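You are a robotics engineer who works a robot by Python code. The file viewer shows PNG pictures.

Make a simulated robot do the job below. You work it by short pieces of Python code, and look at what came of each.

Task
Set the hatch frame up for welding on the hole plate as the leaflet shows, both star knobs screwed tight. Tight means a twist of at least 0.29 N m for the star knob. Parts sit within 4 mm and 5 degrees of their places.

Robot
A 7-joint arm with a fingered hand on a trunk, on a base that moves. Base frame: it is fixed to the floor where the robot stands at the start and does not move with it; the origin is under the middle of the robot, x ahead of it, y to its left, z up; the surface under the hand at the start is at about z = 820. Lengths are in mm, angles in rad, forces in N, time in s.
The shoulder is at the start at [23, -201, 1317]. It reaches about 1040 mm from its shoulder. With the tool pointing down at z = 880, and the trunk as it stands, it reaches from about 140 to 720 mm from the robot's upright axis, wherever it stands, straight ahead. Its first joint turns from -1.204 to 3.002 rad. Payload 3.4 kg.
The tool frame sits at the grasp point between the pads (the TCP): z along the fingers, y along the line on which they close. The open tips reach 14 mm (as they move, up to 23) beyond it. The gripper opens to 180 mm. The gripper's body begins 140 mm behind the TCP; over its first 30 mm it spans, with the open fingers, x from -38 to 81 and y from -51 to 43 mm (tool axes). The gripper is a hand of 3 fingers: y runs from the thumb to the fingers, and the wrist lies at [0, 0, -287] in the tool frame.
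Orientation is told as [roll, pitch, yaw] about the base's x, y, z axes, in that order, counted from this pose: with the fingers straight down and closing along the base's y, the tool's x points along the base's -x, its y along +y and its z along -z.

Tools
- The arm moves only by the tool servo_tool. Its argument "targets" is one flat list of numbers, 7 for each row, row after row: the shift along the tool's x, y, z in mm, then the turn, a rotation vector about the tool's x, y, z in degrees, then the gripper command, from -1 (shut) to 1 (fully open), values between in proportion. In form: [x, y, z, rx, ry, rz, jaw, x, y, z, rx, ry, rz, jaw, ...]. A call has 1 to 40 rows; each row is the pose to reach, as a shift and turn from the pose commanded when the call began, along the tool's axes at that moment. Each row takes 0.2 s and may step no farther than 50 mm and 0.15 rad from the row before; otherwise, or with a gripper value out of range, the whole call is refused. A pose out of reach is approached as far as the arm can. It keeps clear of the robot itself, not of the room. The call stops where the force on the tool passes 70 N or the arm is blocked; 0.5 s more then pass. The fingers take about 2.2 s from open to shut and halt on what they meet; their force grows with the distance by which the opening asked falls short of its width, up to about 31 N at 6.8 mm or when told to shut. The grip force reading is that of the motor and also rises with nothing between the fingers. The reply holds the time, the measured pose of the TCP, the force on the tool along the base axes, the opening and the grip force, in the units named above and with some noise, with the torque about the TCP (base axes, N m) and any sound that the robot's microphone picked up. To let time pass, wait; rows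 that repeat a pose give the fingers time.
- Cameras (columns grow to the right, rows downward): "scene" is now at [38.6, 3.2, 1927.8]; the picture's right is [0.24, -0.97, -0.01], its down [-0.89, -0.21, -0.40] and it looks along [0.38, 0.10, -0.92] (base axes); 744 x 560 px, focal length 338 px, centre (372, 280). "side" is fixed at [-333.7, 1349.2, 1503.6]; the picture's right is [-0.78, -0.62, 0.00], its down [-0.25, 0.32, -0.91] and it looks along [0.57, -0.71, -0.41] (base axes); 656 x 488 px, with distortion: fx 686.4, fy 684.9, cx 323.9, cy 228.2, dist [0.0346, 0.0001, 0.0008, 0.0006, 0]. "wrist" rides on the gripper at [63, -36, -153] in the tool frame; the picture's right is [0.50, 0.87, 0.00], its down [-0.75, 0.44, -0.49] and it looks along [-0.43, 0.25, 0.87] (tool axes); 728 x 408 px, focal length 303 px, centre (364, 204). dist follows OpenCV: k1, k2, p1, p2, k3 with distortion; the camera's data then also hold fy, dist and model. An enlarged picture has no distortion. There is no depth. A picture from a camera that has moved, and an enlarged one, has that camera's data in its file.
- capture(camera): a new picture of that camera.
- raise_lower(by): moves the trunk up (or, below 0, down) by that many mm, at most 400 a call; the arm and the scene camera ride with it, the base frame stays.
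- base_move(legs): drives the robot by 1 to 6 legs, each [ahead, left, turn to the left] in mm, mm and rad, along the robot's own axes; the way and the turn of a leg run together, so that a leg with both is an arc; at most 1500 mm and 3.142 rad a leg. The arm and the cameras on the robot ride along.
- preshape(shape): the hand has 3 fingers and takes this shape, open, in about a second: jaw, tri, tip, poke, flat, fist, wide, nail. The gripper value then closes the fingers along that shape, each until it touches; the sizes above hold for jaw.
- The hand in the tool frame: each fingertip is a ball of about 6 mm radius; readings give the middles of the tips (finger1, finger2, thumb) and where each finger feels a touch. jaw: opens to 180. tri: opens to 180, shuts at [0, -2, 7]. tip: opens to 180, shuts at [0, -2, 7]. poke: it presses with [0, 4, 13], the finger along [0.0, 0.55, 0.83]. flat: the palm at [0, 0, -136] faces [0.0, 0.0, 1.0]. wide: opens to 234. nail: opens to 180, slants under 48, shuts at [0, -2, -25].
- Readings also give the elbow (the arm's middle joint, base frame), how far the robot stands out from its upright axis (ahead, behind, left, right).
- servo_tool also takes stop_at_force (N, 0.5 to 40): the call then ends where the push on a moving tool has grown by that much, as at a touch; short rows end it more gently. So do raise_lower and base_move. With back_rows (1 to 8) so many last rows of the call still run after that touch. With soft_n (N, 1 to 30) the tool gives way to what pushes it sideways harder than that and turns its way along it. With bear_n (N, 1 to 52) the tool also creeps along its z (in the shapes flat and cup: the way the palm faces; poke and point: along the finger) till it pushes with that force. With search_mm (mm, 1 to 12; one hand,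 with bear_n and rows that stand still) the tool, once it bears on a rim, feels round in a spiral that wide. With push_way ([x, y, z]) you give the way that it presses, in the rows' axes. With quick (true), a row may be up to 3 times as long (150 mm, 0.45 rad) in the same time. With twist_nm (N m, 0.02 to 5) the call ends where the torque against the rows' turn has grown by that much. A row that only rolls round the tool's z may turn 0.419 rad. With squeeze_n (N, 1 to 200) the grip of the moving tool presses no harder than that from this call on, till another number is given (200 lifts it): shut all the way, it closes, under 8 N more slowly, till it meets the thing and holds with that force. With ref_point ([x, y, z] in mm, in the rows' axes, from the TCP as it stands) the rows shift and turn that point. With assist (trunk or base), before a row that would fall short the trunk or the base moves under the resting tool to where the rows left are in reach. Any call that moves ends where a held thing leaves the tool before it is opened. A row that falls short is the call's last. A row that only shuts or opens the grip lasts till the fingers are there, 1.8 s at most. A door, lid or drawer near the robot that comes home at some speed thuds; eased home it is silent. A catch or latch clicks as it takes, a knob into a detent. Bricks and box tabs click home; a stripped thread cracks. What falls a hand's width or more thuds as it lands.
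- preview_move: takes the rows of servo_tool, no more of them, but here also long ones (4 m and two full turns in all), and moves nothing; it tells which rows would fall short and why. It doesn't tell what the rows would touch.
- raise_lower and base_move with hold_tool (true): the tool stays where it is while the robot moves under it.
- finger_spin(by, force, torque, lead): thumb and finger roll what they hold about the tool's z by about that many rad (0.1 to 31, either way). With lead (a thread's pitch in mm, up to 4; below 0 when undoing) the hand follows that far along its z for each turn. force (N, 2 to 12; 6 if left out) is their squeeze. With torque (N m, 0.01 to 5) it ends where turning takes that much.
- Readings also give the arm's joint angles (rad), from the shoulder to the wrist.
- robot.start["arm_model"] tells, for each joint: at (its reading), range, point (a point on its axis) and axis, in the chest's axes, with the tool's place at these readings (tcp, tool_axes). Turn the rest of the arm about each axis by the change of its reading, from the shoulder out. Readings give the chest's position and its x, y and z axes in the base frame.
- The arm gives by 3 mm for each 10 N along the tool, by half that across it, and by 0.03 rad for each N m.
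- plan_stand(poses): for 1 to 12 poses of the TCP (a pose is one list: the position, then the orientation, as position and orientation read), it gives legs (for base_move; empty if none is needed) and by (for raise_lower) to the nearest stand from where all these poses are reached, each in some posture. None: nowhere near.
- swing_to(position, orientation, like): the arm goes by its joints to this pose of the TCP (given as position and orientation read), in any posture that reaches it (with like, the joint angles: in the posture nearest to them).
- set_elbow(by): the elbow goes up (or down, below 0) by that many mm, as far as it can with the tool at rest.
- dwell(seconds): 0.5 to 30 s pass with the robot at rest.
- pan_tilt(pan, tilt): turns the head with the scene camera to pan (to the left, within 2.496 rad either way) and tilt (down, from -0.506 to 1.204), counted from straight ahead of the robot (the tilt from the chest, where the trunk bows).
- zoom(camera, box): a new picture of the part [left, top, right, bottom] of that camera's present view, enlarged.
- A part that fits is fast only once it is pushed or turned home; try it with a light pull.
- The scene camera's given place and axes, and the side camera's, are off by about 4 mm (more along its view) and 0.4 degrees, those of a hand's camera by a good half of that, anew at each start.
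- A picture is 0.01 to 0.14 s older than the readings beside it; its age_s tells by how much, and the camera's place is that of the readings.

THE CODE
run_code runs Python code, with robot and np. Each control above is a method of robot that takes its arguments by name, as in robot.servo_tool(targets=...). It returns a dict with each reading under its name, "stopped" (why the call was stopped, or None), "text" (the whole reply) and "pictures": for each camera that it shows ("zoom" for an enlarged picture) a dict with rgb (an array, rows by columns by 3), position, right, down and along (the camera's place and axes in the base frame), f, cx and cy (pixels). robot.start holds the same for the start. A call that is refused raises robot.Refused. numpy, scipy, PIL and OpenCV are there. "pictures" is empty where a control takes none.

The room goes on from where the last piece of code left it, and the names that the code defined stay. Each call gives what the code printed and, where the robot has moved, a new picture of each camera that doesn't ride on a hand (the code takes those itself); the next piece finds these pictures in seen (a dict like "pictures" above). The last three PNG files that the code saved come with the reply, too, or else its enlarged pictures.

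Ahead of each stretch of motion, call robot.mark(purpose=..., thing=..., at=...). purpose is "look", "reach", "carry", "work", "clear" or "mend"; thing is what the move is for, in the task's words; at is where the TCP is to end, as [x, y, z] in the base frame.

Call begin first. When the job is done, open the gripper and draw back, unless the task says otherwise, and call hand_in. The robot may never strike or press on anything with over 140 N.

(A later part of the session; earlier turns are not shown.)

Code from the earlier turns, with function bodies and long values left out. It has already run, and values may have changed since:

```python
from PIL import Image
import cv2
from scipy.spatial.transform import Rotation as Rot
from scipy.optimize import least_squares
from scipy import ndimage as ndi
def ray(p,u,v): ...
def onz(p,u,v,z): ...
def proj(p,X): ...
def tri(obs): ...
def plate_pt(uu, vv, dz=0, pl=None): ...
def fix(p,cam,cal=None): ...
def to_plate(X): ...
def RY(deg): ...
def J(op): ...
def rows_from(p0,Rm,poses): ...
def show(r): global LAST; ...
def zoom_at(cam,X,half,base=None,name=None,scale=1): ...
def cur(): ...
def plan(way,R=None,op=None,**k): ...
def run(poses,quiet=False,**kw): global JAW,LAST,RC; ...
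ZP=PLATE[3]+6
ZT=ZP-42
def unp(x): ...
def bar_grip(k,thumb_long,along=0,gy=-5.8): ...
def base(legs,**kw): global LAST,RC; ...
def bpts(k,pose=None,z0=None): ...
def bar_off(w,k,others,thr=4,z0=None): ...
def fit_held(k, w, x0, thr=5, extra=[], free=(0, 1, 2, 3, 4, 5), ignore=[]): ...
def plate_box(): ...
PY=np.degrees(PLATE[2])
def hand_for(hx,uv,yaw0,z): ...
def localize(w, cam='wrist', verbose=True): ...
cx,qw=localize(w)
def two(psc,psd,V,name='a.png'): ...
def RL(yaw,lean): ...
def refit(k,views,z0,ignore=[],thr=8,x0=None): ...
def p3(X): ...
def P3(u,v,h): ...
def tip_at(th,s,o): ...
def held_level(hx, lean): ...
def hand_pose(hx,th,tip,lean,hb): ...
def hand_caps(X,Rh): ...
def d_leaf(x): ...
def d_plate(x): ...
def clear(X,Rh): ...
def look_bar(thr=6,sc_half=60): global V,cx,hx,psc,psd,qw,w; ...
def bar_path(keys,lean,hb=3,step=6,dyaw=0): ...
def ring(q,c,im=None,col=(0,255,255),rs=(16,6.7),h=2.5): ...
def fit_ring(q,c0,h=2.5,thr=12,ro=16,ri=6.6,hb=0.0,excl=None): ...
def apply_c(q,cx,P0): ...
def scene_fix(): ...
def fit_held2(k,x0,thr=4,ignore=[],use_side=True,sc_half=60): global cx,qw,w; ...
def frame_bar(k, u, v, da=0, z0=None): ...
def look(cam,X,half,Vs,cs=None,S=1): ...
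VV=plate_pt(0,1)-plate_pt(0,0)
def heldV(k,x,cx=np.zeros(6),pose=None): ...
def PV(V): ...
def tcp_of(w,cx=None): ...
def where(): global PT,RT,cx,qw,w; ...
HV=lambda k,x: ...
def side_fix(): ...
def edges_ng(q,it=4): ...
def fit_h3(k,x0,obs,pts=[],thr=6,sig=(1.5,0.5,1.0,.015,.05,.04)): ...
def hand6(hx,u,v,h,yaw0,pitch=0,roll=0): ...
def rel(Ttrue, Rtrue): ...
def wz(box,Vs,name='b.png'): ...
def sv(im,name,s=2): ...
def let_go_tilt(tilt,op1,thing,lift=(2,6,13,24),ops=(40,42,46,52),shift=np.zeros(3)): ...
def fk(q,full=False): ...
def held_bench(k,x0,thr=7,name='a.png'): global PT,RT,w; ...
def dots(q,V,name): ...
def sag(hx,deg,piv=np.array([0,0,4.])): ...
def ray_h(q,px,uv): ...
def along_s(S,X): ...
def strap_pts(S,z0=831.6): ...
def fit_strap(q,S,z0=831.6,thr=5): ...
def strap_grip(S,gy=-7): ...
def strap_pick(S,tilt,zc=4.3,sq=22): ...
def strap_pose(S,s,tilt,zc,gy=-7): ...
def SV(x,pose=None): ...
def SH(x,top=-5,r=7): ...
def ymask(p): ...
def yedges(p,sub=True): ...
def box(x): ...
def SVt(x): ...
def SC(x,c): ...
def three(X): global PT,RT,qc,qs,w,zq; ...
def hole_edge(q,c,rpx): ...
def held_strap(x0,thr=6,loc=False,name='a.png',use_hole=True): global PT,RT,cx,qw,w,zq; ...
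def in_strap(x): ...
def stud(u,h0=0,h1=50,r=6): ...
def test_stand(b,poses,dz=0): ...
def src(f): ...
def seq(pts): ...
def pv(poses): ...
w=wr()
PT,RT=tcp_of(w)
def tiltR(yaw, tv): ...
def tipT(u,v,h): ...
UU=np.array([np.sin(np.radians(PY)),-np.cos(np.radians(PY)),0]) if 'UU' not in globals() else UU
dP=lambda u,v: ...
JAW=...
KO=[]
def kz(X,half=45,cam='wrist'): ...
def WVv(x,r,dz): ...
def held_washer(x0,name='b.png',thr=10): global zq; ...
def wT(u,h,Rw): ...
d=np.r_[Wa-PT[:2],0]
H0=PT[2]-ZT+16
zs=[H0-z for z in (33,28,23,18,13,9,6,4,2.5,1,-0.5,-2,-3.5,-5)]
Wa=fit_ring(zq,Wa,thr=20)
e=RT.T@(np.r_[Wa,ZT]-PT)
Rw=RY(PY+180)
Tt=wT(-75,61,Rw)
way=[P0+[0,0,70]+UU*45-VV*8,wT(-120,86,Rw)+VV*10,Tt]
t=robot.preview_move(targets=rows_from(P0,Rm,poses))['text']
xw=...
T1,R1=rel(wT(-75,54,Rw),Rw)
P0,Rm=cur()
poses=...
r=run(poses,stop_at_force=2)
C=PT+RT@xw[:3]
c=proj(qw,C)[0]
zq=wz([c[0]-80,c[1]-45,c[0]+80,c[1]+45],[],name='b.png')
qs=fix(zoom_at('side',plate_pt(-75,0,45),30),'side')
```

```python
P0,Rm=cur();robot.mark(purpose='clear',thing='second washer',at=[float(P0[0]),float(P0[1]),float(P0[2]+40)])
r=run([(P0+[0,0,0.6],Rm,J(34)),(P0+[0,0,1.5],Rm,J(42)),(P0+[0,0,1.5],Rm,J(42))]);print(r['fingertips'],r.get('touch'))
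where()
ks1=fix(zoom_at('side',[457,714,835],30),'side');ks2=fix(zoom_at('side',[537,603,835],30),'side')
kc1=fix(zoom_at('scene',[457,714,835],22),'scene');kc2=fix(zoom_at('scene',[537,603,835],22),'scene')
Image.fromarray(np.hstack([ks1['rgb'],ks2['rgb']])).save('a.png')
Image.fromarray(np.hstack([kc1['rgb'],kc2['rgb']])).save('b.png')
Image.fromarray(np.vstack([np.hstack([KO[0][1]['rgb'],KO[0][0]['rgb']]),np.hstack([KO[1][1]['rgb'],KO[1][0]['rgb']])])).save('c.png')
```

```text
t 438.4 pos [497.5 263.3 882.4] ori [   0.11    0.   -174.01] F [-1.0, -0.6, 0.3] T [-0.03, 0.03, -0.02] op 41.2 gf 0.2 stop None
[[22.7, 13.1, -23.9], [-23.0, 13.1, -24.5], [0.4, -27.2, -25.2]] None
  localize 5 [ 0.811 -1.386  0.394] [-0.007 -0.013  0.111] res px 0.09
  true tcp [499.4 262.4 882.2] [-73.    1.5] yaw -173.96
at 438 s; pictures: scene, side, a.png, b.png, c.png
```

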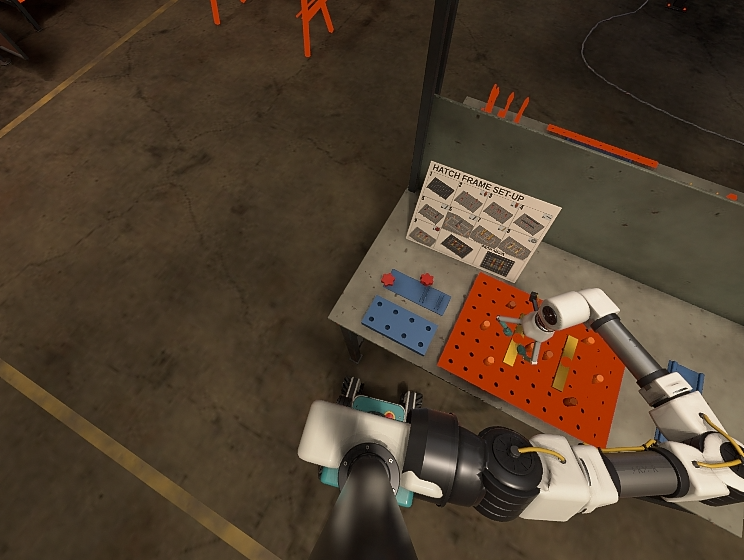

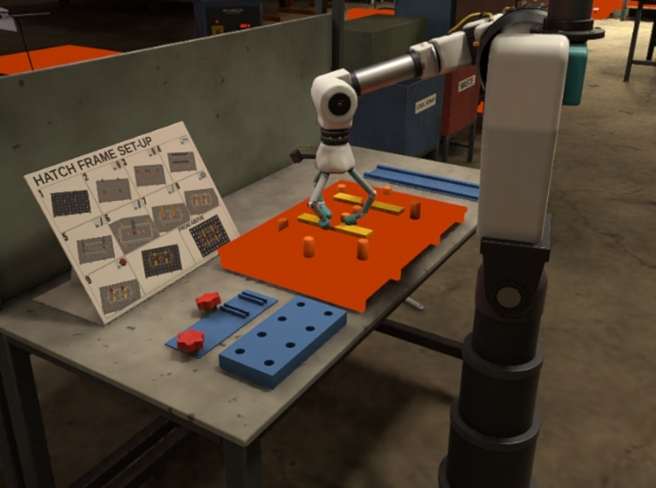

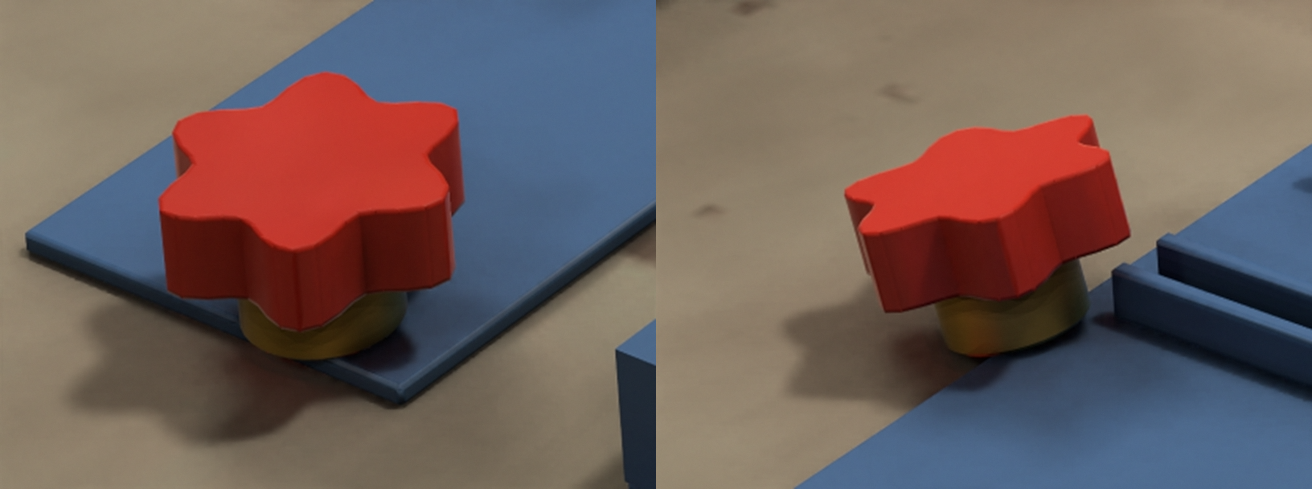

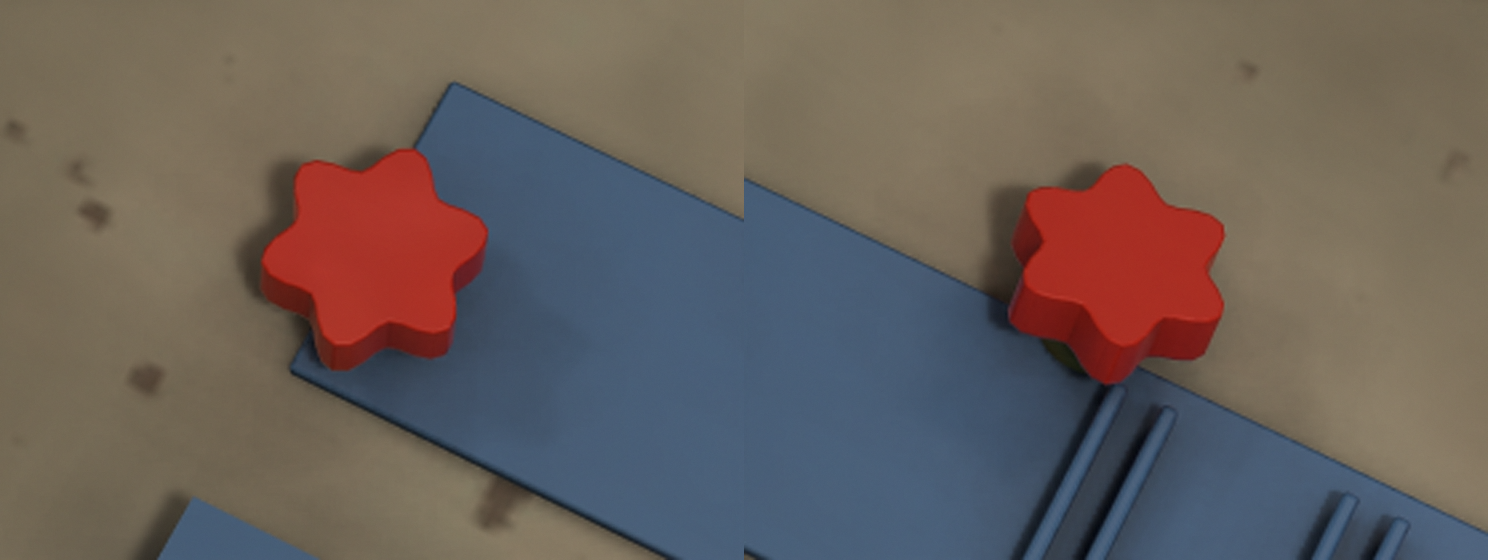

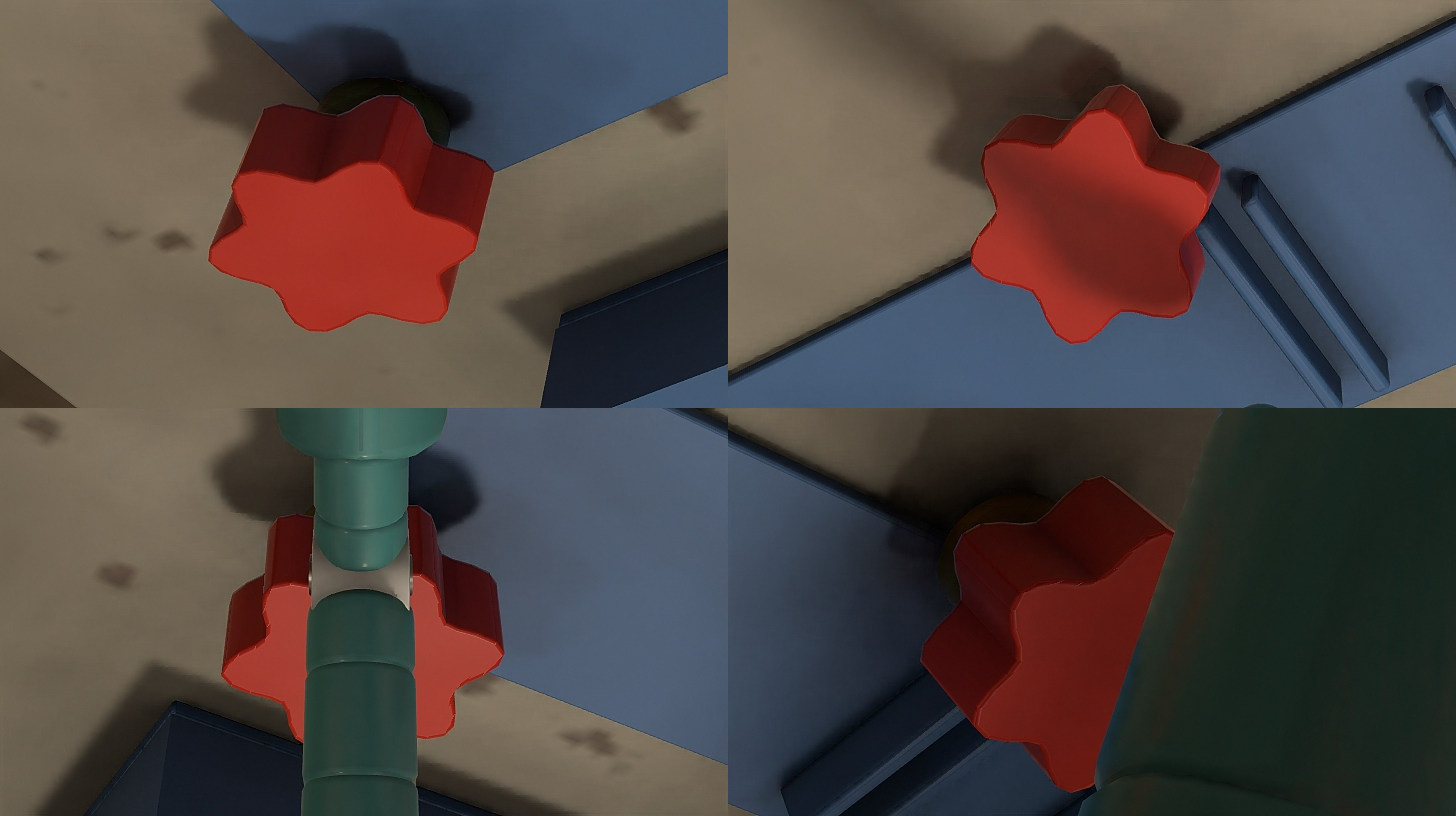

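```python
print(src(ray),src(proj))
def rmask(q):
    a=q['rgb'].astype(float);R_,G_,B_=a[...,0],a[...,1],a[...,2]
    return (R_>2.3*G_)&(R_>25)&(B_>0.35*G_)&(B_>0.06*R_)
def redges(q,step=2):
    m=ndi.binary_opening(rmask(q),iterations=2);m=ndi.binary_fill_holes(m)
    cs,_=cv2.findContours(cv2.resize(m.astype(np.uint8),None,fx=2,fy=2,interpolation=cv2.INTER_NEAREST),cv2.RETR_LIST,cv2.CHAIN_APPROX_NONE)
    E=np.vstack([c[:,0] for c in cs if len(c)>60]).astype(float)[::step*2]/2+0.25;h,w_=m.shape
    E=E[(E[:,0]>2)&(E[:,0]<w_-2)&(E[:,1]>2)&(E[:,1]<h-2)]
    a=q['rgb'].astype(int);gr=ndi.binary_dilation((a[...,1]>a[...,0]+6)&(a[...,1]>a[...,2]-5),iterations=5)
    return E[~gr[E[:,1].astype(int),E[:,0].astype(int)]]
def rays(q,E): return np.array([ray(q,u,v) for u,v in E])
KS=np.array([25.,18.5,1.3,14.])
def kr(th,s): return s[1]+(s[0]-s[1])*np.abs(np.cos(3*th))**s[2]
def kR(k): return Rot.from_rotvec([k[3],k[4],0]).as_matrix()@Rot.from_euler('z',k[5]).as_matrix()
def ksd(o,D,k,s,top=False):
    Rk=kR(k);o=Rk.T@(o-k[:3]);D=D@Rk;zs=np.array([0.]) if top else np.linspace(0,-s[3],15)
    t=(zs[None,:]-o[2])/D[:,2:3];x=o[0]+t*D[:,0:1];y=o[1]+t*D[:,1:2]
    return (np.hypot(x,y)-kr(np.arctan2(y,x),s)).min(1)
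def kpts(k,s,z,n=72):
    th=np.linspace(0,2*np.pi,n,endpoint=False);r_=kr(th,s);return k[:3]+np.c_[r_*np.cos(th),r_*np.sin(th),np.full(n,z)]@kR(k).T
def kring(k,r_,z,n=24):
    th=np.linspace(0,2*np.pi,n,endpoint=False);return k[:3]+np.c_[r_*np.cos(th),r_*np.sin(th),np.full(n,z)]@kR(k).T
def kdraw(q,k,s,extra=[],off=np.zeros(3)):
    im=q['rgb'].copy()
    for V,col in [(kpts(k,s,0),(255,255,255)),(kpts(k,s,-s[3]),(0,255,255))]+[(V,(0,255,0)) for V in extra]:
        for p_ in proj(q,V-off): cv2.circle(im,(int((p_[0]-.5)*16),int((p_[1]-.5)*16)),14,col,-1,cv2.LINE_AA,4)
    return im
views=[[KO[0][1],KO[1][1],ks1,kc1],[KO[0][0],KO[1][0],ks2,kc2]]
obs=[[(np.array(q['position']),rays(q,redges(q))) for q in vs] for vs in views]
K=[np.array([457,714,850,0,0,0.]),np.array([540,603,847,-0.05,0.22,0.])]
for i in range(2):
    best=None
    for sp in np.radians(np.arange(0,60,10)):
        k0=K[i].copy();k0[5]=sp
        s_=least_squares(lambda k:np.concatenate([ksd(o,D,k,KS) for o,D in obs[i]]),k0,loss='cauchy',f_scale=1.5,x_scale=[1,1,1,.03,.03,.03],max_nfev=30)
        if best is None or s_.cost<best.cost: best=s_
    K[i]=best.x
def f(x):
    out=[]
    for i in range(2):
        for j,(o,D) in enumerate(obs[i]): out.append(ksd(o+x[16+3*j:19+3*j],D,x[6*i:6*i+6],x[12:16]))
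    return np.r_[np.concatenate(out),x[16:]*np.repeat([0.6,0.4,0.2,0.2],3)]
s_=least_squares(f,np.r_[K[0],K[1],KS,np.zeros(12)],loss='cauchy',f_scale=0.4,x_scale=np.r_[[1,1,1,.03,.03,.03]*2,1,1,.2,1,np.ones(12)])
x=s_.x;K=[x[:6],x[6:12]];KS=x[12:16];OFF=x[16:].reshape(4,3)
for k in K: print(k[:3],k[2]-ZT,np.degrees(k[3:]),to_plate(k))
print(KS,OFF,np.median(np.abs(s_.fun)))
HB=lambda k:[kring(k,13,-30)]
Image.fromarray(np.hstack([kdraw(views[i][2],K[i],KS,HB(K[i]),OFF[2]) for i in range(2)])).save('a.png')
Image.fromarray(np.vstack([np.hstack([kdraw(views[i][j],K[i],KS,HB(K[i]),OFF[j]) for i in range(2)]) for j in range(2)])).save('c.png')
```

```text
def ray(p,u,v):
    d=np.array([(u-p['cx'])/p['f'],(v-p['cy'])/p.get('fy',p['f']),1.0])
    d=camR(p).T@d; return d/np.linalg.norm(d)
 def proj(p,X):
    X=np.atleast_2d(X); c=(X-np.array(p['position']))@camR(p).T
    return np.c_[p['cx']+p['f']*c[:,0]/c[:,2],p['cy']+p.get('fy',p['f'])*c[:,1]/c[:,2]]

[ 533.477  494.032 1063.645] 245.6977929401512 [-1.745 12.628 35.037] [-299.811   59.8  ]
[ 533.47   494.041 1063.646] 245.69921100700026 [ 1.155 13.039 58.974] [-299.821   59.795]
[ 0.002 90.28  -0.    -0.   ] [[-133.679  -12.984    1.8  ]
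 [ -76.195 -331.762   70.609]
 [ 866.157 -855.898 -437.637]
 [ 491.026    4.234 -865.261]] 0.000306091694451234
at 438 s; pictures: a.png, c.png
```

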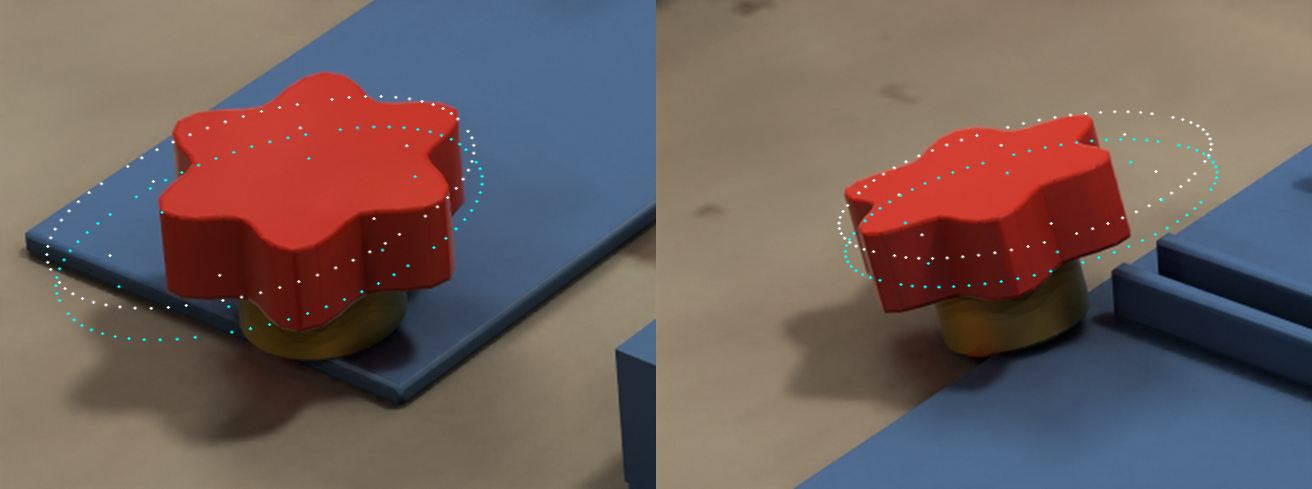

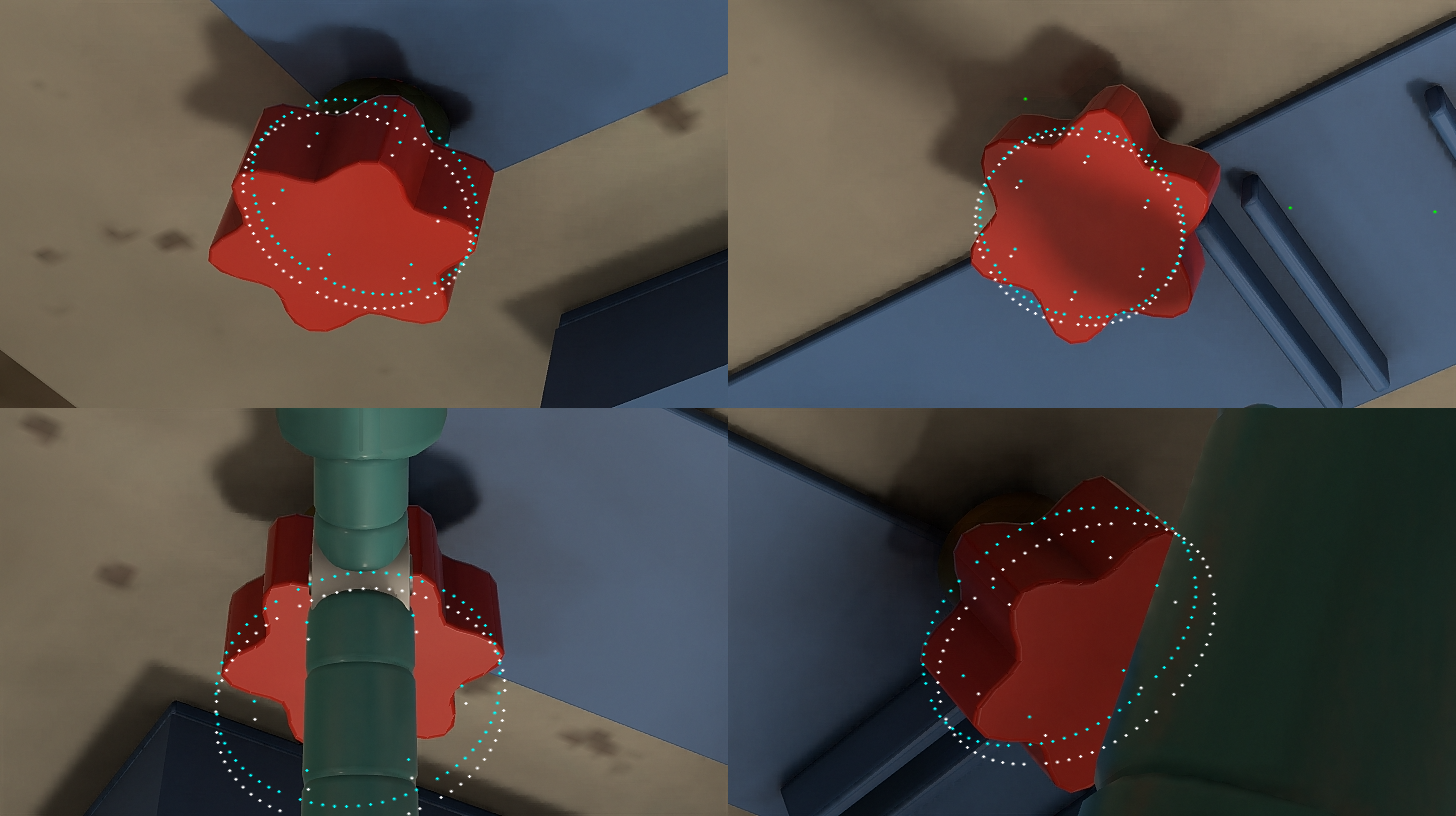

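```python
rob=lambda e,f:np.sign(e)*f*np.sqrt(np.log1p((e/f)**2))
KS=np.array([25.,18.5,1.3,14.]);KS0=KS.copy()
K=[np.array([457,714,850,0,0,0.]),np.array([540,603,847,-0.05,0.22,0.])]
def kres(o,D,k,s,d0,t): return rob(ksd(o,D,k,s)*d0/np.linalg.norm(k[:3]-o),t)*np.sqrt(100/max(100,len(D)))
D0=[[np.linalg.norm(K[i][:3]-o) for o,D in obs[i]] for i in range(2)]
for i in range(2):
    best=None
    for sp in np.radians(np.arange(0,60,10)):
        k0=K[i].copy();k0[5]=sp
        s_=least_squares(lambda k:np.concatenate([kres(o,D,k,KS,d0,1.5) for (o,D),d0 in zip(obs[i],D0[i])]),k0,x_scale=[1,1,1,.03,.03,.03],max_nfev=30)
        if best is None or s_.cost<best.cost: best=s_
    K[i]=best.x;print(K[i],best.cost)
x=np.r_[K[0],K[1],KS,np.zeros(12)]
for t in (1,0.3):
    def f(x):
        out=[]
        for i in range(2):
            for j,(o,D) in enumerate(obs[i]): out.append(kres(o+x[16+3*j:19+3*j],D,x[6*i:6*i+6],x[12:16],D0[i][j],t))
        return np.r_[np.concatenate(out),x[16:]*np.repeat([0.6,0.4,0.2,0.2],3),(x[12:16]-KS0)*.2]
    s_=least_squares(f,x,x_scale=np.r_[[1,1,1,.03,.03,.03]*2,1,1,.2,1,np.ones(12)],max_nfev=60);x=s_.x
K=[x[:6],x[6:12]];KS=x[12:16];OFF=x[16:].reshape(4,3)
for k in K: print(k[:3],k[2]-ZT,np.degrees(k[3:]),to_plate(k))
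print(KS,OFF,np.median(np.abs(s_.fun)))
HB=lambda k:[kring(k,13,-30)]
Image.fromarray(np.hstack([kdraw(views[i][2],K[i],KS,HB(K[i]),OFF[2]) for i in range(2)])).save('a.png')
Image.fromarray(np.vstack([np.hstack([kdraw(views[i][j],K[i],KS,HB(K[i]),OFF[j]) for i in range(2)]) for j in range(2)])).save('c.png')
```

```text
[458.012 714.28  850.643   0.003   0.003   1.273] 267.97371685238164
[536.714 602.81  849.226  -0.025   0.256   0.466] 344.08687077557664
[458.006 714.234 851.03 ] 33.082871592923084 [-0.031  0.    72.818] [-526.752    8.007]
[536.919 602.711 849.428] 31.480867907611128 [-1.499 14.45  26.777] [-407.519   74.701]
[24.503 17.931  2.113 14.805] [[-0.407  0.024  0.117]
 [ 1.053 -0.094 -0.151]
 [-0.867  0.303  0.548]
 [ 0.332 -0.129 -0.97 ]] 0.06483586258532148
at 438 s; pictures: a.png, c.png
```

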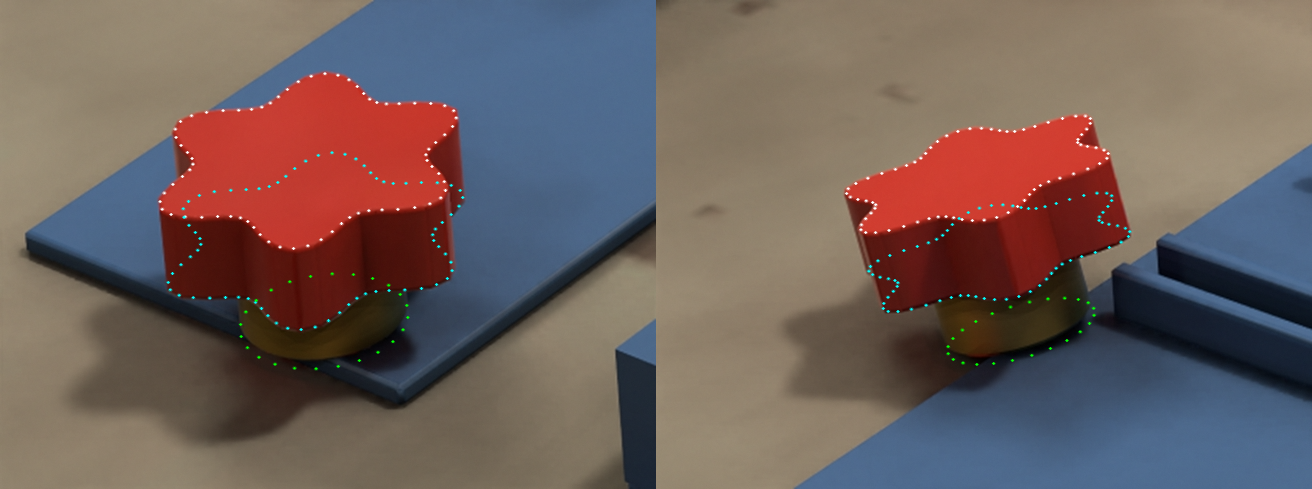

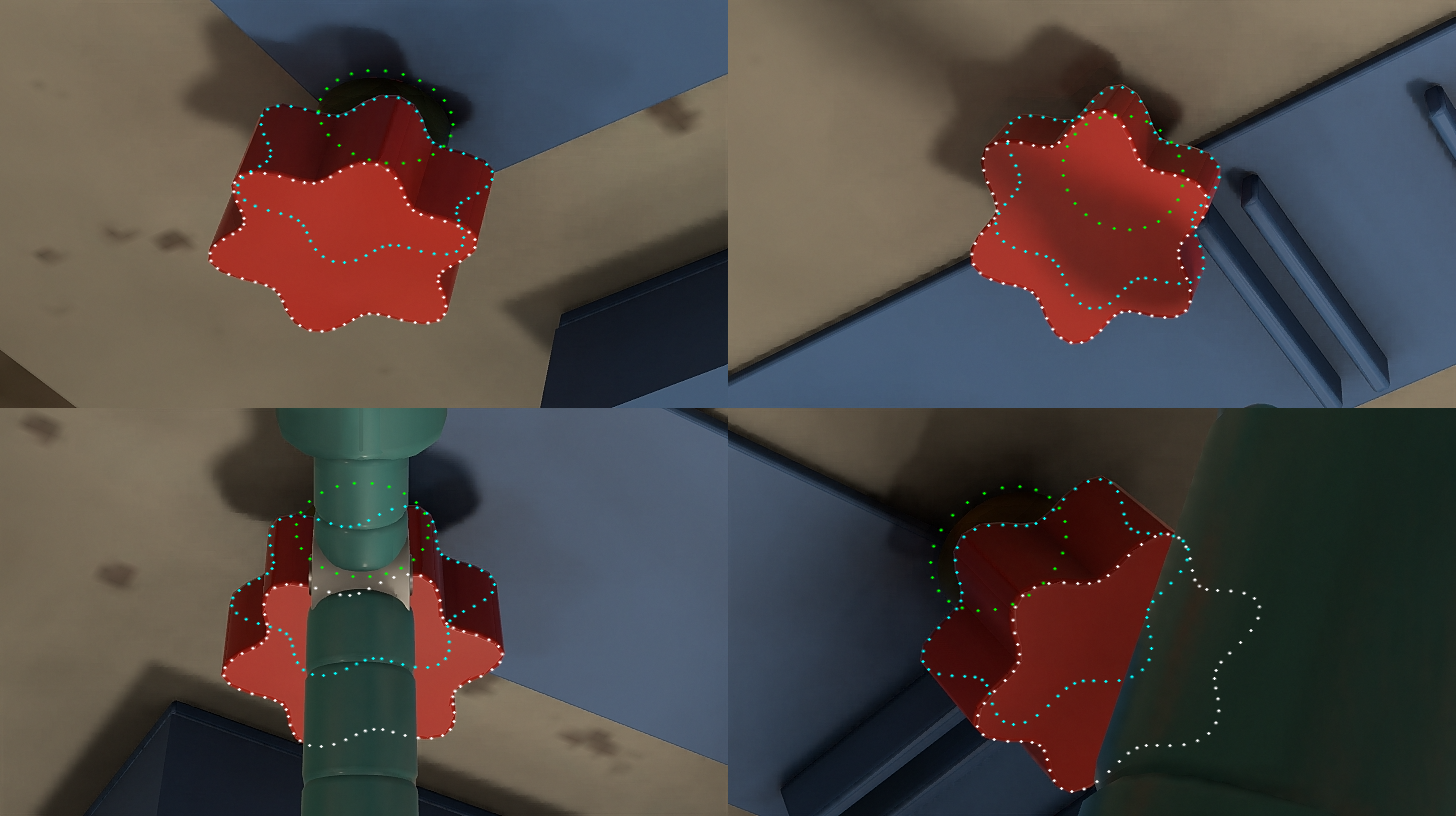

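```python
qs=fix(zoom_at('side',[420,680,835],80),'side');qc=fix(zoom_at('scene',[420,680,835],50),'scene')
sv(qs['rgb'],'a.png');sv(qc['rgb'],'b.png');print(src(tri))
```

```text
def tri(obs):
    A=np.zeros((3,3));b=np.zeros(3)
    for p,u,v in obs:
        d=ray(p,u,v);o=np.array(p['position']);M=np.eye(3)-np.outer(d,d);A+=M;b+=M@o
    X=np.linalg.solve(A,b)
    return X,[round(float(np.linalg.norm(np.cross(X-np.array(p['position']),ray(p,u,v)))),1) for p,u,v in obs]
at 438 s; pictures: a.png, b.png
```

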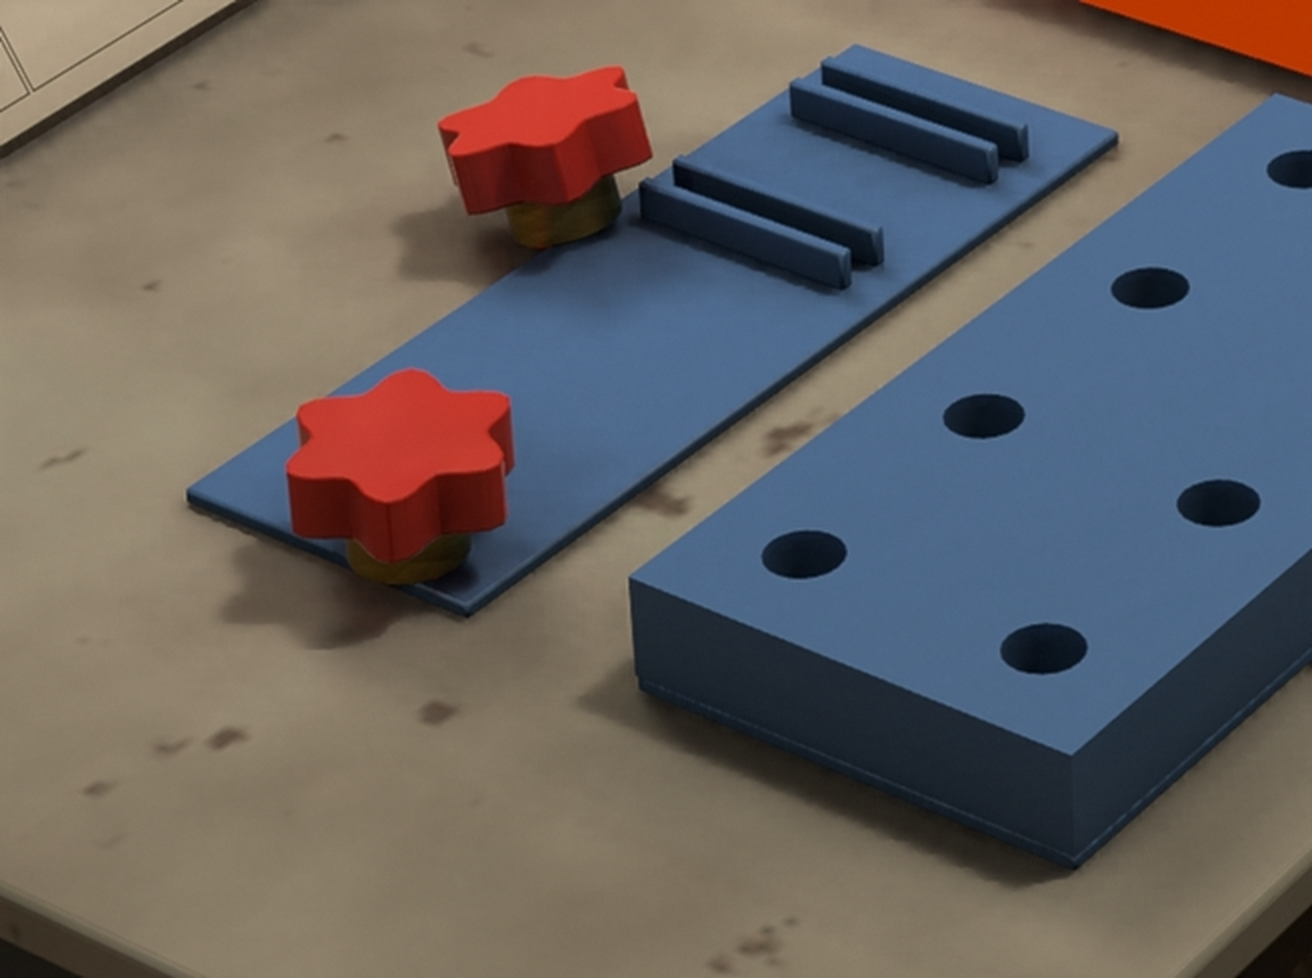

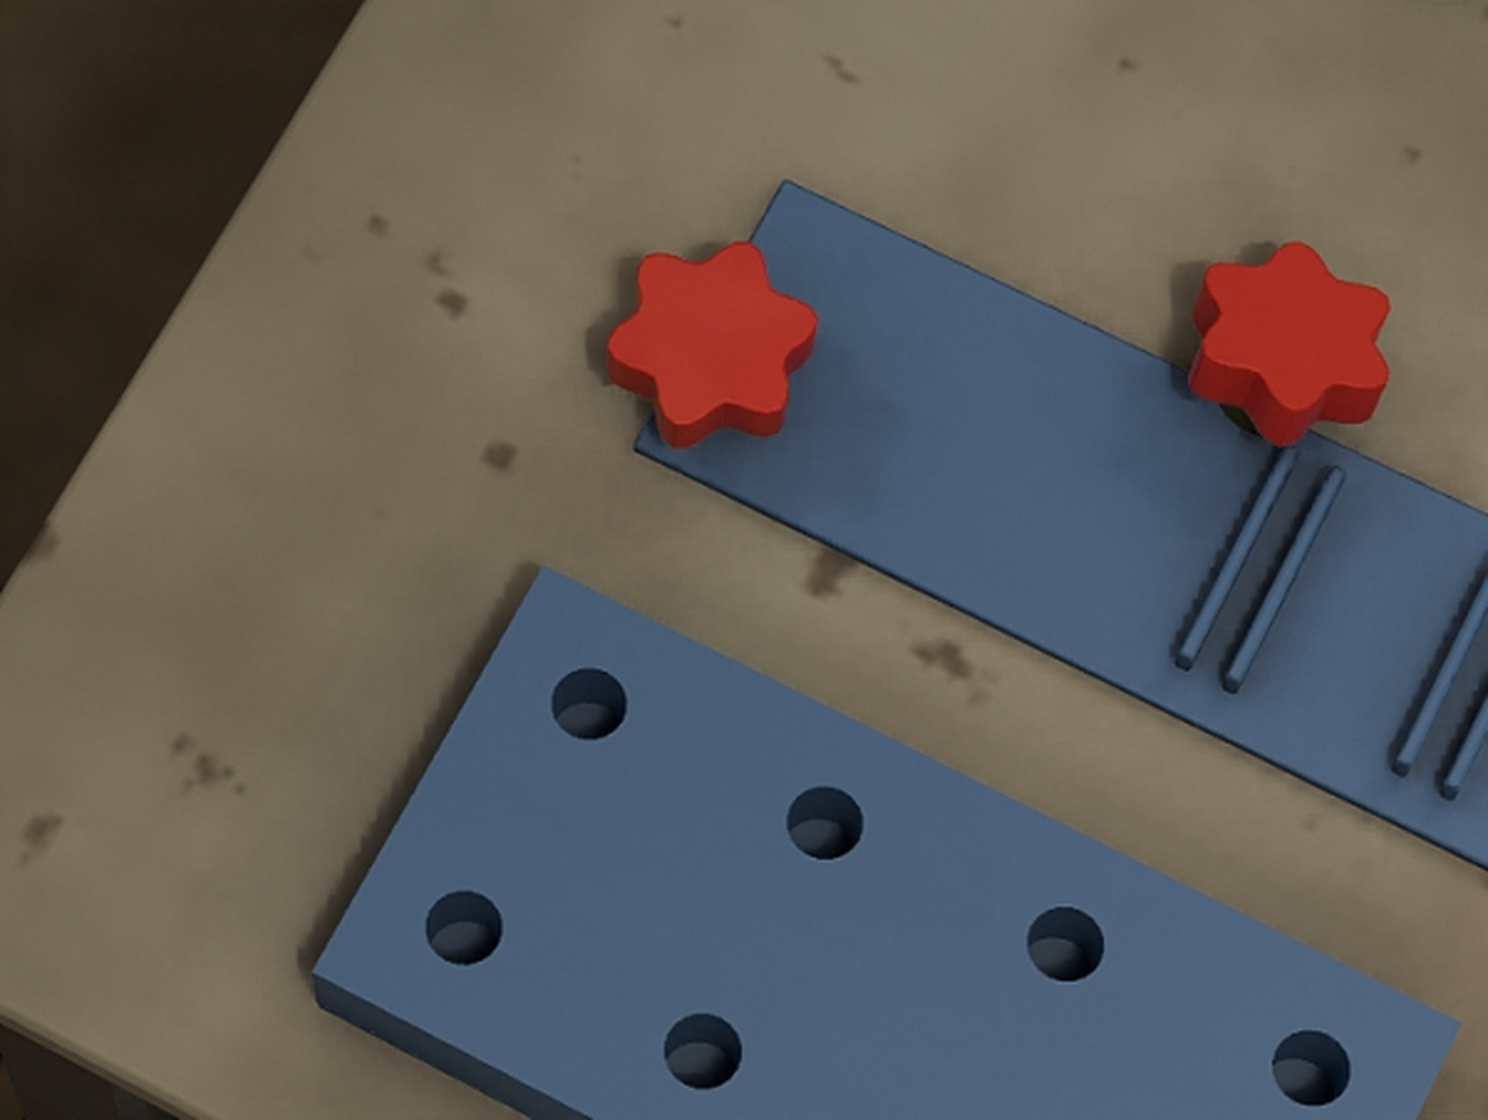

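```python
for a,b in [((630,577),(541,566)),((1072,754),(314,972))]:
    X,e=tri([(qs,a[0]/2,a[1]/2),(qc,b[0]/2,b[1]/2)]);print(to_plate(X),X[2]-ZT,e)
X=onz(qc,1460/2,1025/2,X[2]);print(to_plate(X))
for yaw in (192.8,252.8):
    for d in ([0.866,0.5,0],[-0.866,0.5,0],[0,-1,0]):
        print(yaw,to_plate(K[0][:3]+RY(yaw)@np.array(d)*57).round(0),end='; ')
    print()
```

```text
[-535.778  -61.002] 28.640276274265034 [0.0, 0.0]
[-535.016 -170.043] 28.400486375173614 [0.0, 0.0]
[-305.62   -60.831]
192.8 [-504.   60.]; 192.8 [-493.  -38.]; 192.8 [-583.    1.]; 
252.8 [-561.   54.]; 252.8 [-470.   15.]; 252.8 [-549.  -44.];
at 438 s; pictures: none, as the robot has not moved
```

```python
k=K[0];Rk=RY(252.8);P0,Rm=cur()
robot.mark(purpose='reach',thing='star knob',at=[float(k[0]),float(k[1]),float(k[2]-2)])
way=[P0+[0,0,62],P3(-440,8,122),k[:3]+[0,0,52]]
poses=plan(way,Rk,None,rad=45,turn=(0.12,0.92));print(len(poses))
t=robot.preview_move(targets=rows_from(P0,Rm,poses+[(k[:3],Rk,JAW)]))['text'];print(t)
if 'fall short' not in t:
    r=run(poses);r=robot.preshape(shape='tip');show(r);JAW=1.0;print(r['fingertips'],r['joint angles'])
    where();sv(w['rgb'],'a.png')
def fit_knob(k0,prior=[3,3,3,.05,.05,.2],name='b.png',others=[],half=52,ts=(2,0.8,0.3)):
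    global zq
    zq=kz(k0[:3]-kR(k0)[:,2]*7,half);ob=[(np.array(q['position']),rays(q,redges(q))) for q in [zq]+others]
    k=k0.copy()
    ob=[(o,D[np.abs(ksd(o,D,k,KS))<8]) for o,D in ob];d0=[np.linalg.norm(k[:3]-o) for o,D in ob]
    for t in ts:
        s=least_squares(lambda k:np.r_[np.concatenate([kres(o,D,k,KS,d,t) for (o,D),d in zip(ob,d0)]),(k-k0)/prior*0.5],k,x_scale=[1,1,1,.03,.03,.03],max_nfev=40);k=s.x
    print('  knob',to_plate(k).round(1),'h',(k[2]-ZP).round(1),'tilt',np.degrees(k[3:5]).round(1),'spin',np.degrees(k[5]).round(1),'in tool',(RT.T@(k[:3]-PT)).round(1),[len(D) for o,D in ob],np.median(np.abs(s.fun)).round(3))
    sv(kdraw(zq,k,KS),name);return k
k=fit_knob(K[0])
```

```text
15
every row is in reach
fingertips at the last pose, as now bent (base frame): [[477.0, 733.0, 875.0], [463.0, 689.0, 875.0], [432.0, 723.0, 876.0]]
t 441.9 pos [458.4 714.4 902.8] ori [   0.      0.   -107.31] F [0.4, 0.0, 0.2] T [-0.03, -0.03, 0.02] op 41.3 gf 0.1 stop None
t 442.8 pos [458.1 714.5 902.7] ori [   0.06    0.11 -107.31] F [0.5, 0.1, 0.1] T [-0.04, 0.02, 0.01] op 179.2 gf 0.1 stop None
[[81.8, 47.1, 7.8], [-82.6, 46.4, 8.0], [0.5, -94.5, 8.3]] [1.255, 0.255, -1.428, 1.4, -1.894, 1.573, -1.361]
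  few holes
  true tcp [459.  714.  902.6] [-526.4    9. ] yaw -107.23
  knob [-525.3    6.6] h -8.9 tilt [-0.7 -0.3] spin 72.8 in tool [-1.8 -1.8 51.5] [627] 0.115
at 443 s; pictures: scene, side, a.png, b.png
```

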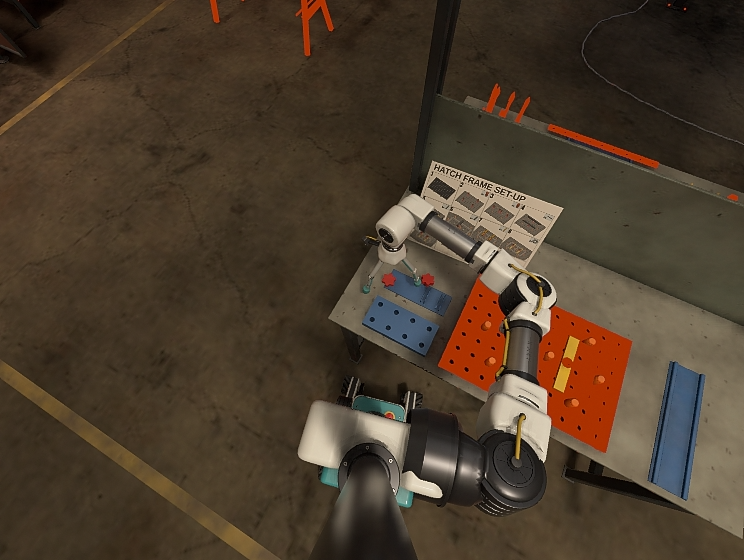

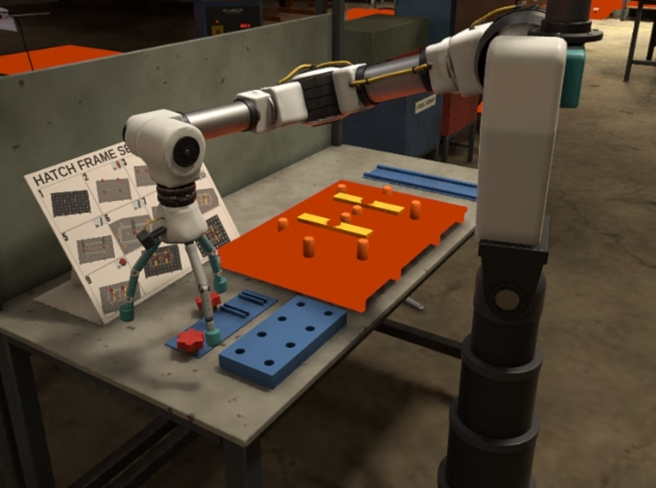

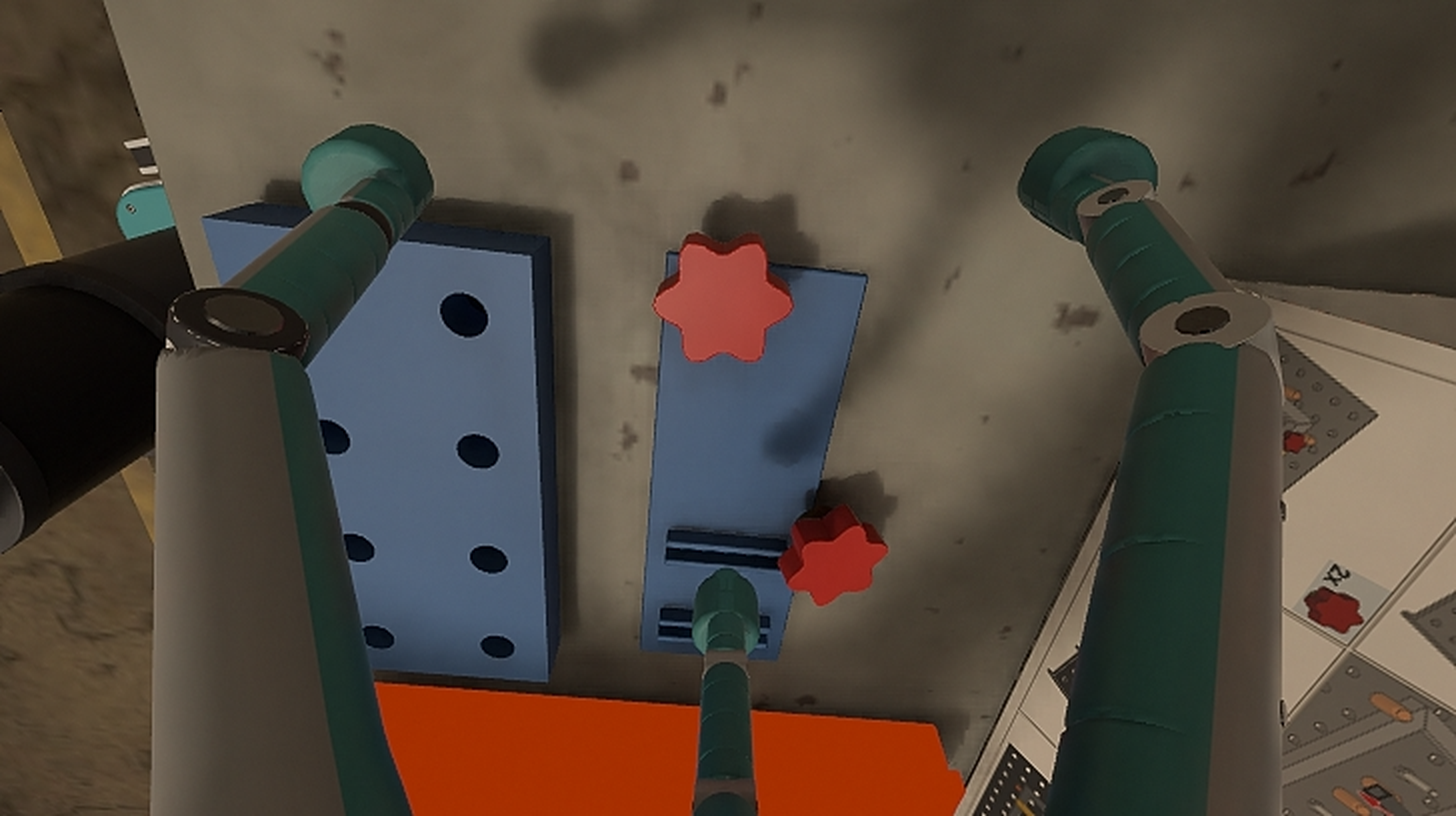

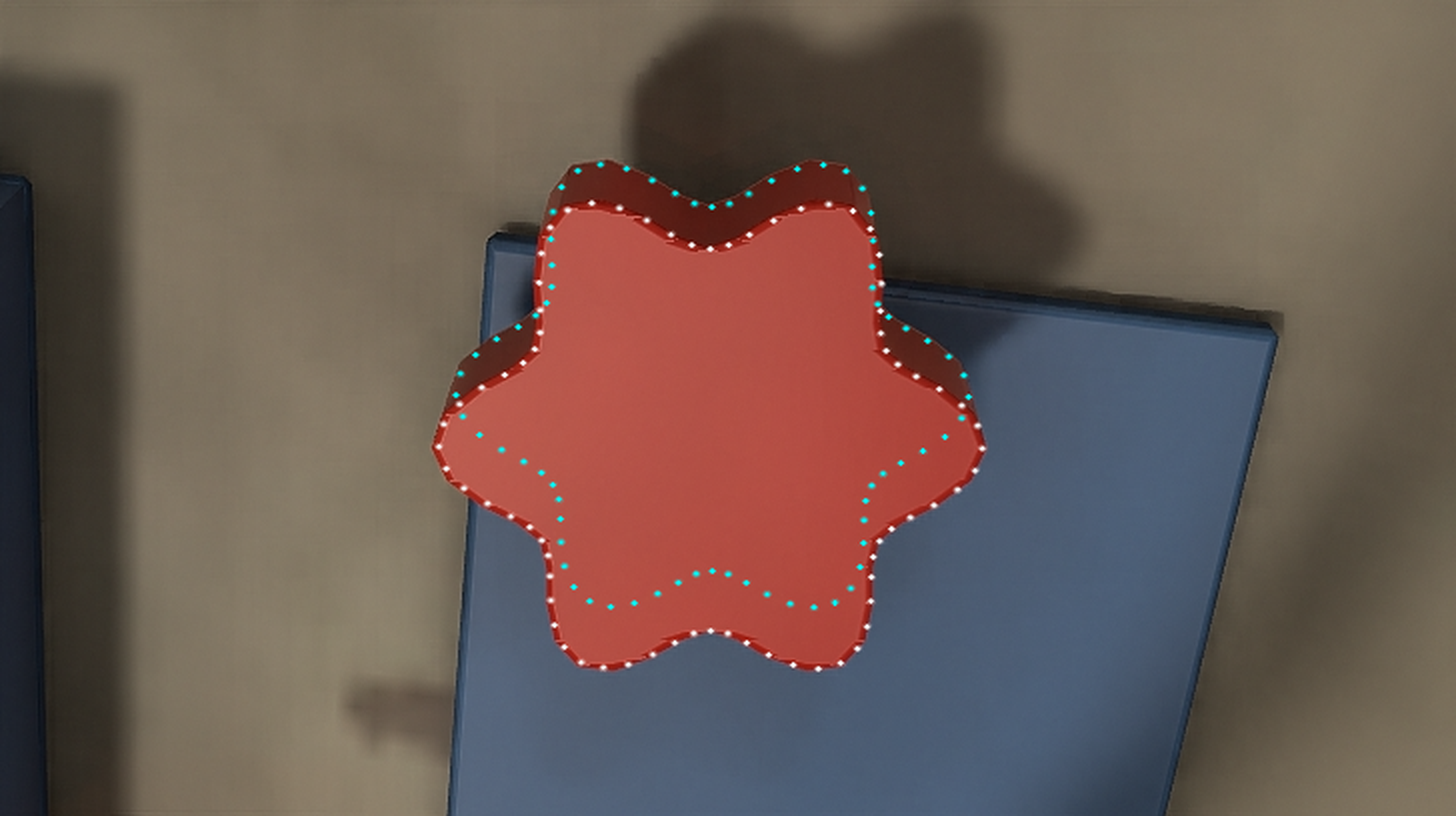

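```python
KC=np.array([-1.1,-1.3,-2.0])
T1,R1=rel(k[:3]-Rk@KC,Rk);P0,Rm=cur()
fs=[0.02,0.06,0.11,0.18,0.26,0.35,0.45,0.56,0.68,0.79,0.88,0.95,1.0];js=np.minimum(1,np.arange(1,14)/7.5)
poses=[(P0+(T1-P0)*[min(1,2*f),min(1,2*f),f],R1,1+(J(54)-1)*j) for f,j in zip(fs,js)]
r=run(poses,stop_at_force=3);print(r['fingertips'],r.get('touch'))
where();k=fit_knob(k)
qs=fix(zoom_at('side',k[:3],45),'side');sv(qs['rgb'],'a.png')
```

```text
t 446.0 pos [457.2 714.8 851.1] ori [   0.06    0.11 -107.31] F [-1.3, -0.4, 0.0] T [0.03, -0.02, -0.01] op 52.9 gf 0.1 stop None
[[29.0, 16.8, 7.6], [-29.4, 16.5, 8.1], [-0.2, -33.3, 8.2]] None
  few holes
  true tcp [457.4 713.1 850.2] [-525.7    7.3] yaw -107.24
  knob [-525.6    5.8] h -8.1 tilt [-1.2 -0.6] spin 72.9 in tool [-0.7 -1.4 -1.7] [1018] 0.087
at 446 s; pictures: scene, side, b.png, a.png
```

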